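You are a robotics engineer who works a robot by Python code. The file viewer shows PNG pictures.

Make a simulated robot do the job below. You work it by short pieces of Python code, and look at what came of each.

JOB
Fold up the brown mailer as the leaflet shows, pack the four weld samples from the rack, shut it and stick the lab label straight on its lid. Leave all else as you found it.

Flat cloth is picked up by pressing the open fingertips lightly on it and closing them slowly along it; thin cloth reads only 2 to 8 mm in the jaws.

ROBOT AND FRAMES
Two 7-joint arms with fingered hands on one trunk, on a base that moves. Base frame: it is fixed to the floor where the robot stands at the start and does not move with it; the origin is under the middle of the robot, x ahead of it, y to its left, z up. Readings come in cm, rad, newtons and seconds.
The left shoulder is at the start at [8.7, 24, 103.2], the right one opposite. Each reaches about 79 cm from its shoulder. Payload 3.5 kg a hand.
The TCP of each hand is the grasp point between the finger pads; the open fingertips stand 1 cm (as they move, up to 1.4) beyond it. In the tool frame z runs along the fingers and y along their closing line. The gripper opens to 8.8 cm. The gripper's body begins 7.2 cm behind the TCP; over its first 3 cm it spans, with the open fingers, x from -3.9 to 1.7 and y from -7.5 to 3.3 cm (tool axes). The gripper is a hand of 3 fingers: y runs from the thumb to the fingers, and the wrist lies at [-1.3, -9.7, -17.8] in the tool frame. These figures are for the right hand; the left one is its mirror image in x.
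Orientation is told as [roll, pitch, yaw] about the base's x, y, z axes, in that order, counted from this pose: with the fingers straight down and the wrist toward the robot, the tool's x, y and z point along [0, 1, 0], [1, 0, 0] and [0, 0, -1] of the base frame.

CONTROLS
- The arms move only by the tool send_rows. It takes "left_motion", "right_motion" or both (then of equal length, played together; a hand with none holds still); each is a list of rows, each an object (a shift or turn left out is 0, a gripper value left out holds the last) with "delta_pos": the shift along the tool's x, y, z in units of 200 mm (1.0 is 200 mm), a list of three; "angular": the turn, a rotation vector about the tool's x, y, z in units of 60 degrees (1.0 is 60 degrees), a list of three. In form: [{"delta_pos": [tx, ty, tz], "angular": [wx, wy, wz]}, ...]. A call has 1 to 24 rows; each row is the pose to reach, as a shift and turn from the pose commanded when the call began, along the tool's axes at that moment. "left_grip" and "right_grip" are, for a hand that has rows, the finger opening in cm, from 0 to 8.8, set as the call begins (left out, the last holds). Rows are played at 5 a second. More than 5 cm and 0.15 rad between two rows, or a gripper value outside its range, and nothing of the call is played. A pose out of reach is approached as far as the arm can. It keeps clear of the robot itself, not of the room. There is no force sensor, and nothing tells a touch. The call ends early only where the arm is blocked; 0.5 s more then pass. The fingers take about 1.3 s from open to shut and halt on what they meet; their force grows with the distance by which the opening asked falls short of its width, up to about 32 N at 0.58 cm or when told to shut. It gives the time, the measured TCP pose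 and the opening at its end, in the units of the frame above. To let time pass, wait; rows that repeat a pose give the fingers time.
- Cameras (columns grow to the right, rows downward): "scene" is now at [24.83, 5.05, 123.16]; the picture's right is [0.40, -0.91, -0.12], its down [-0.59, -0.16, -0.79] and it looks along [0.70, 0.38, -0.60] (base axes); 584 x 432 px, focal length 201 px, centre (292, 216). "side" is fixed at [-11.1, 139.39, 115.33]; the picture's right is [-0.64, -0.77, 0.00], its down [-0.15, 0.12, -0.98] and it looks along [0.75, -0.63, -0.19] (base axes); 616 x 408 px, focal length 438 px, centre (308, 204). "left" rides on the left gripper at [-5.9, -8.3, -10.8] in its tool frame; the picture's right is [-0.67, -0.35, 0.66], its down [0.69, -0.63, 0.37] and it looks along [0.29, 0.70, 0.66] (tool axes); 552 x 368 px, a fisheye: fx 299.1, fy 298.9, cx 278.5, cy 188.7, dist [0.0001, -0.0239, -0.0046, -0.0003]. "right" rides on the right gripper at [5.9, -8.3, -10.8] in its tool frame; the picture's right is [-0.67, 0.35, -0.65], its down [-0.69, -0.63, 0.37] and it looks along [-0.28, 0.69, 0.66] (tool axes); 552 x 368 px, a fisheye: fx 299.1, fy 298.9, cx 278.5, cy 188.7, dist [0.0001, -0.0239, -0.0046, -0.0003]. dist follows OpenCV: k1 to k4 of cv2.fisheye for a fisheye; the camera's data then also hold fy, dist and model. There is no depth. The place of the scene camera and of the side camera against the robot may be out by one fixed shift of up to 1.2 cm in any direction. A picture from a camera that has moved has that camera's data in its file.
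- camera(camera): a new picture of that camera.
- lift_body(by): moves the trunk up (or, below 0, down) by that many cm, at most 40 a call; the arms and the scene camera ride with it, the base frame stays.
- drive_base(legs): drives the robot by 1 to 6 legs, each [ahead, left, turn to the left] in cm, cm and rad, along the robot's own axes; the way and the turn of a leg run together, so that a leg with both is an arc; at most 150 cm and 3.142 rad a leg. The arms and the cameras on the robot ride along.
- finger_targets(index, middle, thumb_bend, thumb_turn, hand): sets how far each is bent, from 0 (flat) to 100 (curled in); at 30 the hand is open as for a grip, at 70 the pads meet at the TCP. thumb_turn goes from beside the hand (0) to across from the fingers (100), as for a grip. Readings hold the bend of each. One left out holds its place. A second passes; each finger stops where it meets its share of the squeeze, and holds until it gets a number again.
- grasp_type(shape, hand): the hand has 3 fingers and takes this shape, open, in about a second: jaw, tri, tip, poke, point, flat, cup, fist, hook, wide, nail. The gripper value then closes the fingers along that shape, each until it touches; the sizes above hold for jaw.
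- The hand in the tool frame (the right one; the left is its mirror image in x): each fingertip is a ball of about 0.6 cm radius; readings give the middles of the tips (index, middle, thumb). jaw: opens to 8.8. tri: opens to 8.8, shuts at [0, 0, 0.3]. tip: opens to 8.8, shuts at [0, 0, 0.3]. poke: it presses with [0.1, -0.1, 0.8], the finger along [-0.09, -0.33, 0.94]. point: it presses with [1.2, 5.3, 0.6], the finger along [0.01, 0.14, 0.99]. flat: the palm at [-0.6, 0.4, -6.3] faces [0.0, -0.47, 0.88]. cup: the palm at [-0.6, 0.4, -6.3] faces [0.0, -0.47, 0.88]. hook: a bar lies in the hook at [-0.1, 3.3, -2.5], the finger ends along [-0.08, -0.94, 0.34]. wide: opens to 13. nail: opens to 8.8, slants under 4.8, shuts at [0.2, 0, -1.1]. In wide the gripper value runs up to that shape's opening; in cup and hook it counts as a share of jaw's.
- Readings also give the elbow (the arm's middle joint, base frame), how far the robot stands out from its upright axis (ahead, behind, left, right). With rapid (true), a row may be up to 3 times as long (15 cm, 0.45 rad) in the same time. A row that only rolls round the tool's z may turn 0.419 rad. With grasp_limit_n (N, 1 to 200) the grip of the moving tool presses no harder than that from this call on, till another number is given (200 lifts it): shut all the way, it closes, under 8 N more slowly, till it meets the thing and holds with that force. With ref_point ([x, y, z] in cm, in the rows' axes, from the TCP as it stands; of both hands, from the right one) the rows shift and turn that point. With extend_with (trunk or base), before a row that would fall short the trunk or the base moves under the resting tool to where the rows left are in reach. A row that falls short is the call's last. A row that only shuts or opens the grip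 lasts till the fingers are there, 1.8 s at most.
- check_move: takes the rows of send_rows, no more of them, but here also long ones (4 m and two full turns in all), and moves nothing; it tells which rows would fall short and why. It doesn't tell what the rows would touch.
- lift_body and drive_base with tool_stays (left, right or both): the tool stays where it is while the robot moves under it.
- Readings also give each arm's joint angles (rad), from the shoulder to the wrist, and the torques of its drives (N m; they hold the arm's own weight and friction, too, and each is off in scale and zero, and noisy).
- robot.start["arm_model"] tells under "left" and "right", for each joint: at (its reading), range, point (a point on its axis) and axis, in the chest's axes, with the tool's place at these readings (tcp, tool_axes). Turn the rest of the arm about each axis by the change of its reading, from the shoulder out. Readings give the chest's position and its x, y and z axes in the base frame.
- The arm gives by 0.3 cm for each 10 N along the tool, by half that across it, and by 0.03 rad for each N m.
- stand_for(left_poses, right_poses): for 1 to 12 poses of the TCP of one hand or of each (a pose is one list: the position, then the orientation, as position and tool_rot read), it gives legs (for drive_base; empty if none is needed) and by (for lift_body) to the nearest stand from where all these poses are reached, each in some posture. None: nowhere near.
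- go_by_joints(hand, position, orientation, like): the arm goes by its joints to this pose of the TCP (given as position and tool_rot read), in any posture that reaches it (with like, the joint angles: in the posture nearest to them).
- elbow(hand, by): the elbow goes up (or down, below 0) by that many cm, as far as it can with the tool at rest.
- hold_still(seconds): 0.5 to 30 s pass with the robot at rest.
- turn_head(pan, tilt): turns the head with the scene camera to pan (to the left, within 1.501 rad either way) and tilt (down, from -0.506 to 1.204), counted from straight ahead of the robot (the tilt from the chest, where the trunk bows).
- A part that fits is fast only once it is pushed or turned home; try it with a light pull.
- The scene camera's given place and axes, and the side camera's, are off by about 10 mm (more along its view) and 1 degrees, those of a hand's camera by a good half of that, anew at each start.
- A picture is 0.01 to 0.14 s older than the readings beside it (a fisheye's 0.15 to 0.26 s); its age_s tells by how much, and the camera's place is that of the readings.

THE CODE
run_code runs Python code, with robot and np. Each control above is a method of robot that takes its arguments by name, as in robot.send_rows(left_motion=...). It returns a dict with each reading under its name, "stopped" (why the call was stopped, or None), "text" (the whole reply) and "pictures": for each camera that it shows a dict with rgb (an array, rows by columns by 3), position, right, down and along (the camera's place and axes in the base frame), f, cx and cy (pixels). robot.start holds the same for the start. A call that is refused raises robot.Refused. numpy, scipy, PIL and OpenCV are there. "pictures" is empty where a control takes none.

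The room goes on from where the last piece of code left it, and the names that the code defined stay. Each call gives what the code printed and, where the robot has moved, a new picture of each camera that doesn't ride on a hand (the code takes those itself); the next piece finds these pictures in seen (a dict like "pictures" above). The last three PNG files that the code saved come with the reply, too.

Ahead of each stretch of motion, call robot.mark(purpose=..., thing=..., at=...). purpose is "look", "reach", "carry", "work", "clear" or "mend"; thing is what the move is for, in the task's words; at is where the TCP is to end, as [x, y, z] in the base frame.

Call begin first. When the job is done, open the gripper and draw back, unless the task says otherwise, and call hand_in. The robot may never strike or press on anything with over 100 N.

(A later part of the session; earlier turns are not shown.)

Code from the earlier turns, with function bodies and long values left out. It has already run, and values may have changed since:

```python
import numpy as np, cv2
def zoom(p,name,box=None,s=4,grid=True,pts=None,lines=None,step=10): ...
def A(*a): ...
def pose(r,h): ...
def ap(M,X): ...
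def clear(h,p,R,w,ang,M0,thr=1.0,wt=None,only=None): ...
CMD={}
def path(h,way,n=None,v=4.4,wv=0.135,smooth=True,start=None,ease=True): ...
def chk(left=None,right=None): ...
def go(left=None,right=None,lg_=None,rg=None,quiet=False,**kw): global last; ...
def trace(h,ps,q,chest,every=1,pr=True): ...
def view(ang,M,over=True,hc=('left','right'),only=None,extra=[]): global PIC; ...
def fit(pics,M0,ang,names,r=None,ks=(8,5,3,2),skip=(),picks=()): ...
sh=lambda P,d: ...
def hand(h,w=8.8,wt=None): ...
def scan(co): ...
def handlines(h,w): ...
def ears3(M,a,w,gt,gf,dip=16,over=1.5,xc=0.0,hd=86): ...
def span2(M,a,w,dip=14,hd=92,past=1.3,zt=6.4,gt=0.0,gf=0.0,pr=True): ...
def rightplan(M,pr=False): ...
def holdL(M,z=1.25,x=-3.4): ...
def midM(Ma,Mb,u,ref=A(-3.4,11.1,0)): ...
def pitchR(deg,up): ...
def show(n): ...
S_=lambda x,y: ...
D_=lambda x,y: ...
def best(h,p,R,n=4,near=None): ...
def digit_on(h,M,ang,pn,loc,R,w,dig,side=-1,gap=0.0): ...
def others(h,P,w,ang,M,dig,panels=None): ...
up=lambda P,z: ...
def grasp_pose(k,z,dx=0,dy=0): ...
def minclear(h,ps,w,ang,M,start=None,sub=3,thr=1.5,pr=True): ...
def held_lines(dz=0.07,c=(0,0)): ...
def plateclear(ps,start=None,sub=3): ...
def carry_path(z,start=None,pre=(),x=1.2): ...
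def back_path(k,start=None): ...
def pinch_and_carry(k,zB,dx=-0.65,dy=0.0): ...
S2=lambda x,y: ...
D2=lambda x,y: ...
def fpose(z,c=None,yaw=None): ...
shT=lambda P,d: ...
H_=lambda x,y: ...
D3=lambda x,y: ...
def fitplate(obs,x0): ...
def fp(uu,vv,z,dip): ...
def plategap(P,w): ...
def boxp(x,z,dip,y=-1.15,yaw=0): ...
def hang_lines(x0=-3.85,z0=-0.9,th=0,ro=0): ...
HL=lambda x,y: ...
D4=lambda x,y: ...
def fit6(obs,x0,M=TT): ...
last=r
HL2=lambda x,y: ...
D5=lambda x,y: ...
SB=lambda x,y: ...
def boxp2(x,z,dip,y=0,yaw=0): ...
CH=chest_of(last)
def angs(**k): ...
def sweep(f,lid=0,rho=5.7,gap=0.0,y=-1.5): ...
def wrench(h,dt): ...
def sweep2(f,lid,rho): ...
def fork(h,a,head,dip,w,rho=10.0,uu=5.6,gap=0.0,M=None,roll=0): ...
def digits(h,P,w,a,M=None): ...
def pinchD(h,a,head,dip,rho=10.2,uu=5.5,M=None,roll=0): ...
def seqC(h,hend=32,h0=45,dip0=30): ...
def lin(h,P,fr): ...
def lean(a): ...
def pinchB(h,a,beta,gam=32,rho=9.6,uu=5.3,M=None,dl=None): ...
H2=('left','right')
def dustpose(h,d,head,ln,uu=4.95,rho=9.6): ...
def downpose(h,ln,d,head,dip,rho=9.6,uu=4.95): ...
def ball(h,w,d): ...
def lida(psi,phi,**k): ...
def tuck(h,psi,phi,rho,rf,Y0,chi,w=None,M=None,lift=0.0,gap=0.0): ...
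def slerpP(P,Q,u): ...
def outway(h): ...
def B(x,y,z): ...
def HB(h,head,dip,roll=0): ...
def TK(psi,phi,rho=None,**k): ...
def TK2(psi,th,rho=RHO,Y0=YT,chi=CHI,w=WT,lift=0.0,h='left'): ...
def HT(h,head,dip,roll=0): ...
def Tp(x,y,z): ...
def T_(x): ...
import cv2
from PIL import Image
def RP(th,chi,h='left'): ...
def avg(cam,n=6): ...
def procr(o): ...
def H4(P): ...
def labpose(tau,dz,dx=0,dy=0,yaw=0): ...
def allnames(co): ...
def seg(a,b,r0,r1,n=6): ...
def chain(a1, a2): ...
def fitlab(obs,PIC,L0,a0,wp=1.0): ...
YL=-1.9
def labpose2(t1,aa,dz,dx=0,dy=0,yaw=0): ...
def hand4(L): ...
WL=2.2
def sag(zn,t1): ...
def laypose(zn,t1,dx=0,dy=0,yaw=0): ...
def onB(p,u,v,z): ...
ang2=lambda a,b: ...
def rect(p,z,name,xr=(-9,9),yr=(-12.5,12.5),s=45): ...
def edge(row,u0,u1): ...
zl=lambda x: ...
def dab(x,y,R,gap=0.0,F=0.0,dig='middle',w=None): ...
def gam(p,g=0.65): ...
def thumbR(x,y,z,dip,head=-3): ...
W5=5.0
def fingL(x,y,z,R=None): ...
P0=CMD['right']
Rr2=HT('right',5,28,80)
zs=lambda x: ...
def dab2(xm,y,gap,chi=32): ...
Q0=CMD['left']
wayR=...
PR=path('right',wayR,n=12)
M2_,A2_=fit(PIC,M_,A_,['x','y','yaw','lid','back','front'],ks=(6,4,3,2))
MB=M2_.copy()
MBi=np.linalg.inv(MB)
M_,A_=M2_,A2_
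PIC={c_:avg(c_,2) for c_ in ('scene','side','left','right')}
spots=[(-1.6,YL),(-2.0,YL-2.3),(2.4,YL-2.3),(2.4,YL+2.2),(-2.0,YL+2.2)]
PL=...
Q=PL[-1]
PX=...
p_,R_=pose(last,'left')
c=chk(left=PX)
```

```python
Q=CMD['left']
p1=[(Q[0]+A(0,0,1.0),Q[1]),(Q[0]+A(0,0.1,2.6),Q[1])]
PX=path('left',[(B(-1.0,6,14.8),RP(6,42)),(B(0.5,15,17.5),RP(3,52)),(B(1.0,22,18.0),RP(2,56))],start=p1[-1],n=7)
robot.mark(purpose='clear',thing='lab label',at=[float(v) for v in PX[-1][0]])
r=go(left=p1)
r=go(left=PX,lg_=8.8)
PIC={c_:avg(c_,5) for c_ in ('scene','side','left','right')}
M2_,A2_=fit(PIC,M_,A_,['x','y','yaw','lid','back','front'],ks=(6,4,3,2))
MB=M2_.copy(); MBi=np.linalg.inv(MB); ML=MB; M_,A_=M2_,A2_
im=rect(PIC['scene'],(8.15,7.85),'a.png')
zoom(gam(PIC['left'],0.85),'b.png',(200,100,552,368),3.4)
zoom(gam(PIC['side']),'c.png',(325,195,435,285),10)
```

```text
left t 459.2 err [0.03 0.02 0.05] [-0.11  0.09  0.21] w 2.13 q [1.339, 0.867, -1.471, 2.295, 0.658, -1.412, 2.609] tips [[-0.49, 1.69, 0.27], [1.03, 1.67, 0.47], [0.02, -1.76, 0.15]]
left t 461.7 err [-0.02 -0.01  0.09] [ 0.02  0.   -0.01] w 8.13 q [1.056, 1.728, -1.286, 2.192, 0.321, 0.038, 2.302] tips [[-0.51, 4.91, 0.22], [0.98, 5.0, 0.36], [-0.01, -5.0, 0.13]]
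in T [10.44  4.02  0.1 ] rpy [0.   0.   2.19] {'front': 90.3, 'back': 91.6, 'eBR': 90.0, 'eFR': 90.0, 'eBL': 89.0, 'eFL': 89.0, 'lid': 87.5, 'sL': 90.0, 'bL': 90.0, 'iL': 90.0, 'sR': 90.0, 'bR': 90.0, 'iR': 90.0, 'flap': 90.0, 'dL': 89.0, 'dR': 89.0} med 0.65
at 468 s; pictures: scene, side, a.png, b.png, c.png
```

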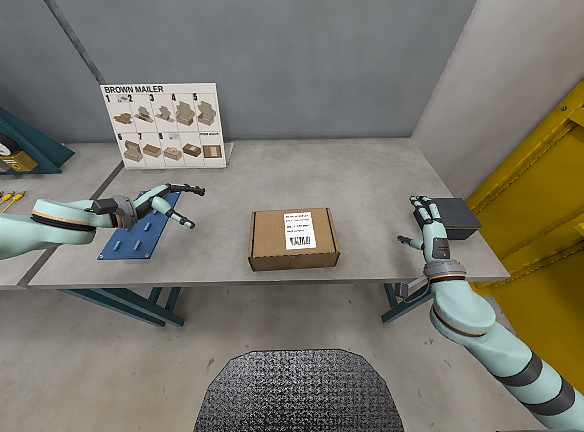

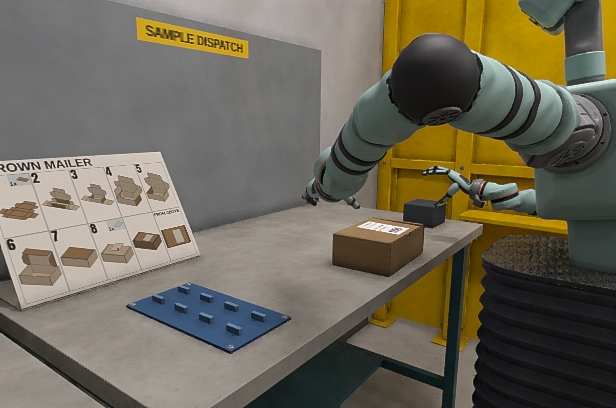

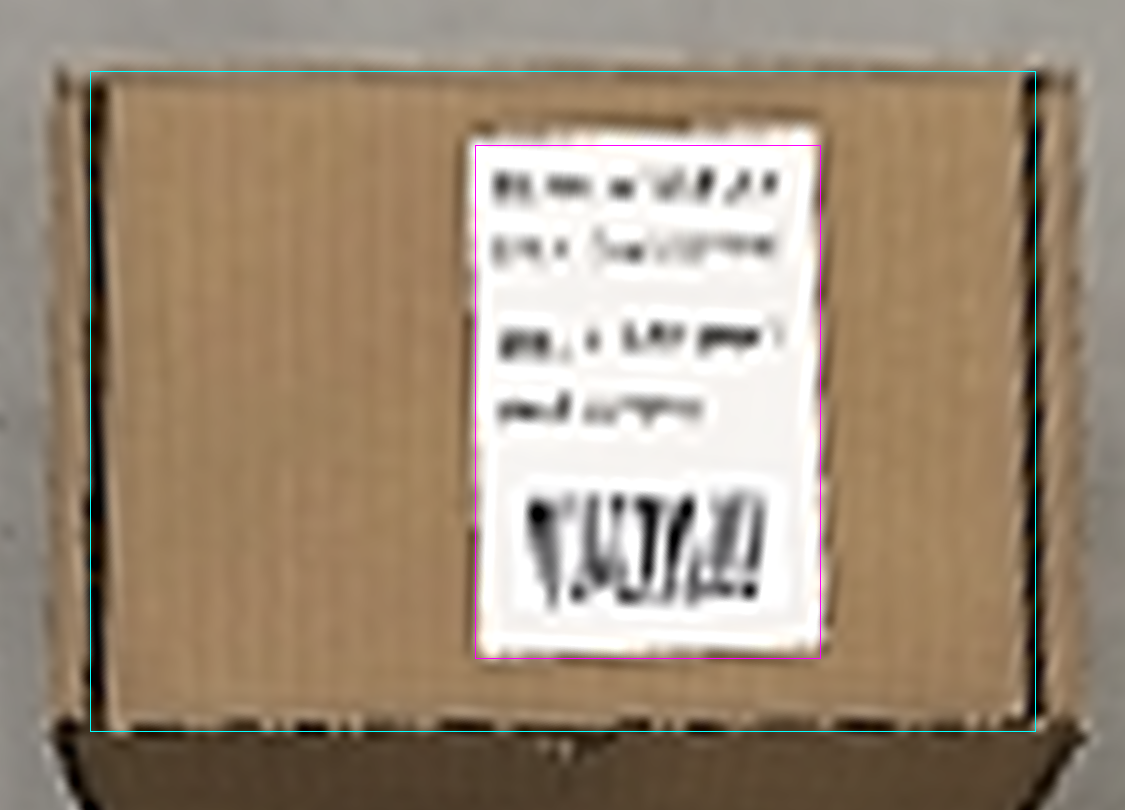

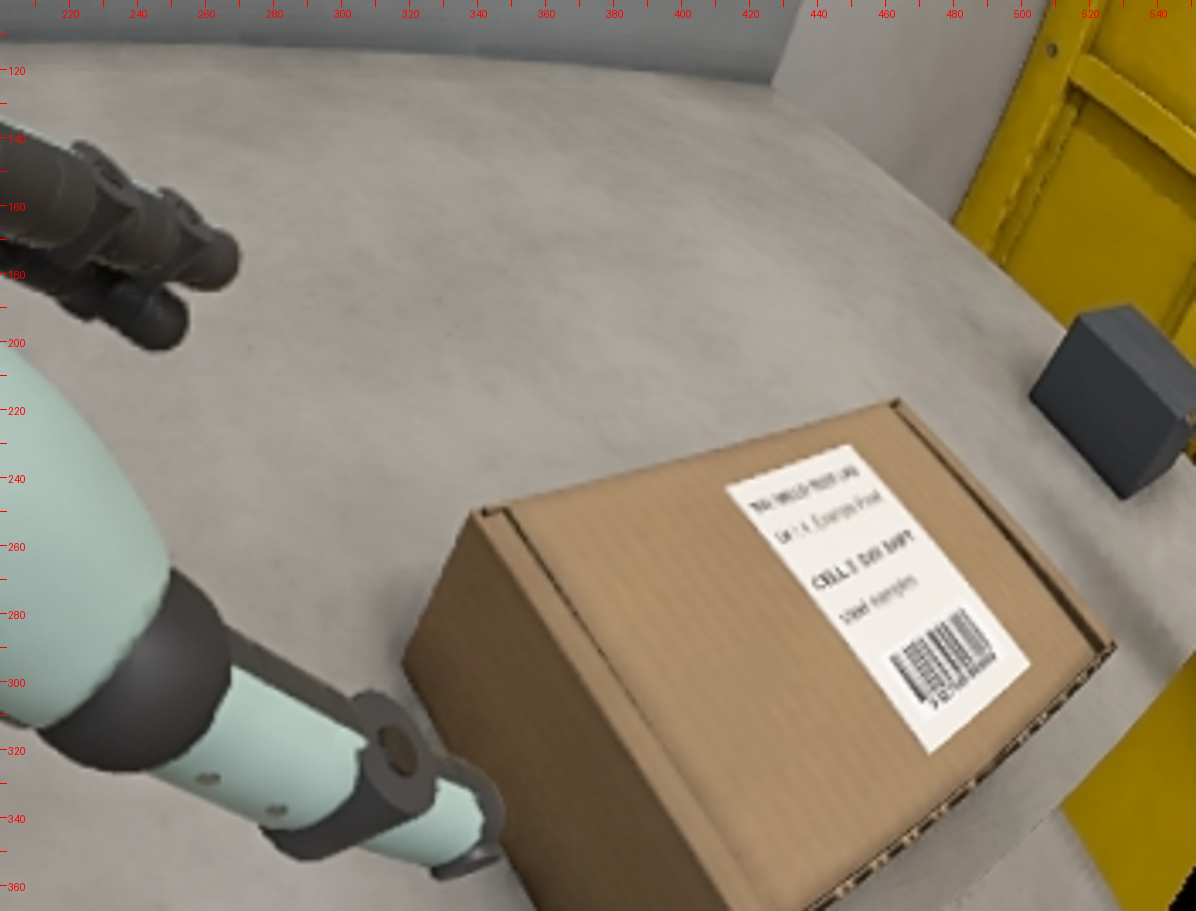

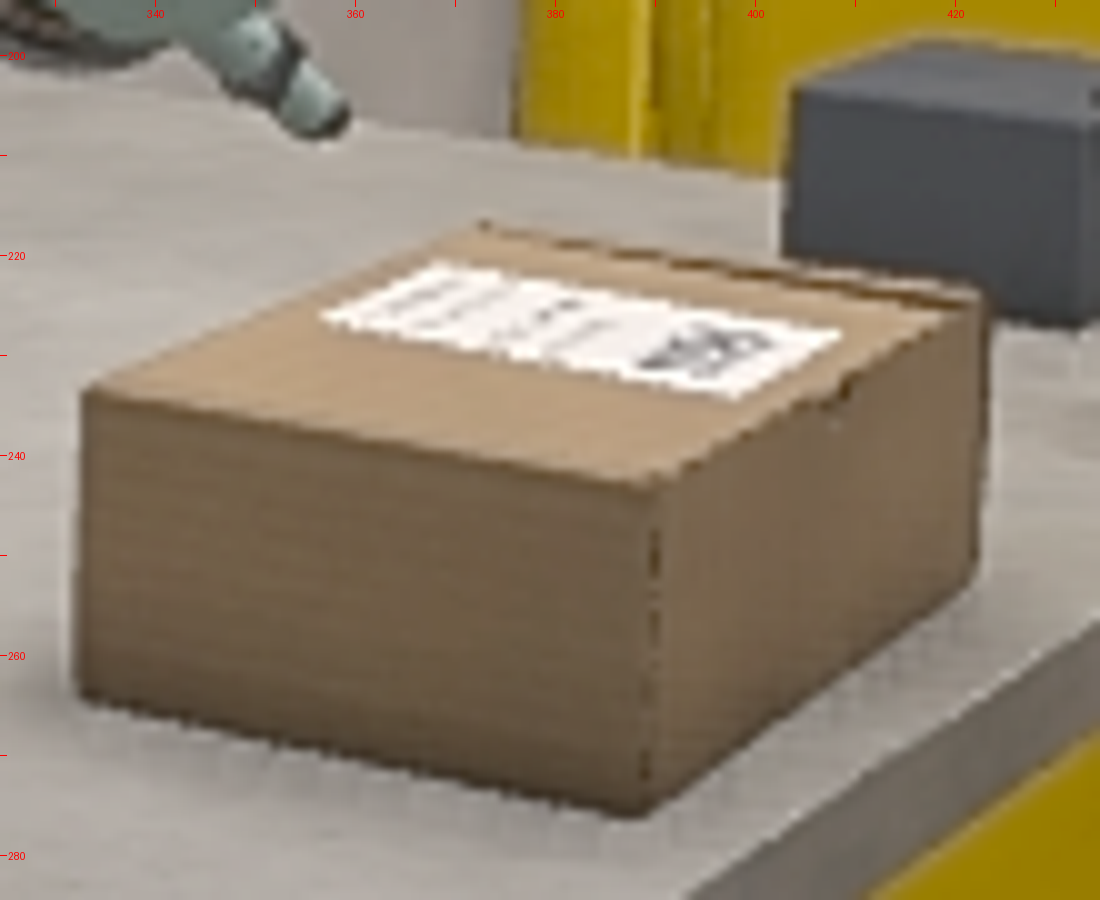

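```python
pl=PIC['left']
c4={n_:onB(pl,u,v,z) for n_,u,v,z in [('FL',413.3,243.3,8.1),('FR',449.8,230.2,8.1),('NR',502.4,294.7,7.85),('NL',473.3,321.5,7.85),('b1',350,248.7,8.12),('b2',460,218.8,8.12)]}
print(c4)
print('left edge',round(ang2(c4['NL'],c4['FL']),1),'right edge',round(ang2(c4['NR'],c4['FR']),1),'far edge',round(ang2(c4['FR'],c4['FL'])-90,1),'near edge',round(ang2(c4['NR'],c4['NL'])-90,1),'lid back edge',round(ang2(c4['b2'],c4['b1'])-90,1),'centre',np.mean([c4[k] for k in ('FL','FR','NR','NL')],0).round(2))
s0=robot.start['pictures']['side']['rgb']; s1=PIC['side']['rgb']
Image.fromarray(cv2.resize(np.vstack([s0[140:370,0:500],s1[140:370,0:500]]),None,fx=2.3,fy=2.3,interpolation=cv2.INTER_CUBIC)).save('a.png')
for h in H2: print(h,last[h+'_gripper_width'],clear(h,*pose(last,h),8.8,A_,MB,30) and min(v[0] for v in clear(h,*pose(last,h),8.8,A_,MB,30).values()))
```

```text
{'FL': array([5.9 , 2.01]), 'FR': array([ 6.09, -5.71]), 'NR': array([-5.26, -5.61]), 'NL': array([-5.52,  1.91]), 'b1': array([ 7.32, 10.21]), 'b2': array([ 7.37, -9.91])}
left edge 0.5 right edge -0.5 far edge 1.4 near edge 2.0 lid back edge 0.1 centre [ 0.3  -1.85]
left 8.13 13.64
right 8.36 10.39
at 468 s; pictures: a.png
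```

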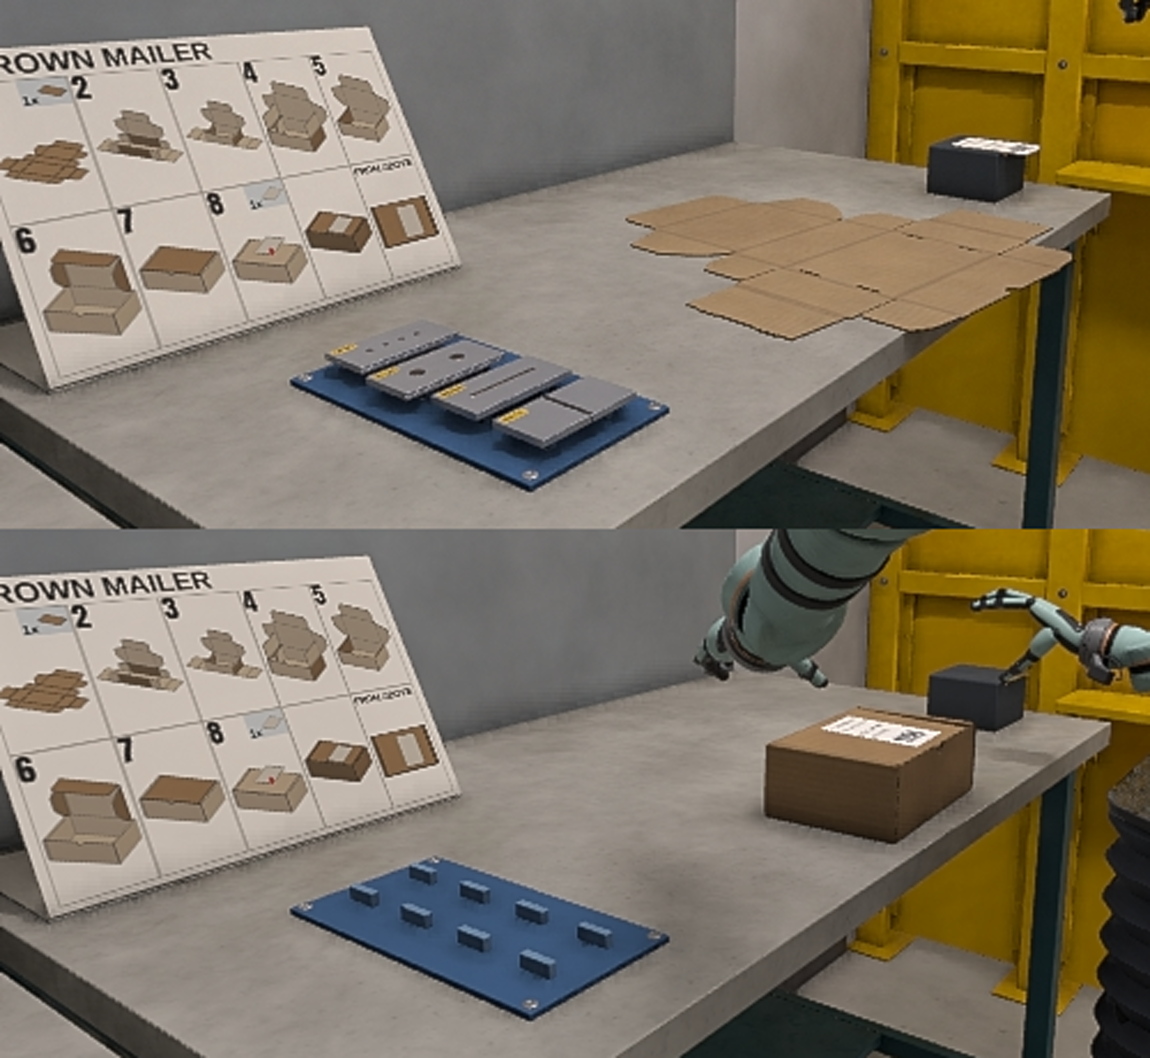

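Request:
hand_in()

```text
Handed in.
```

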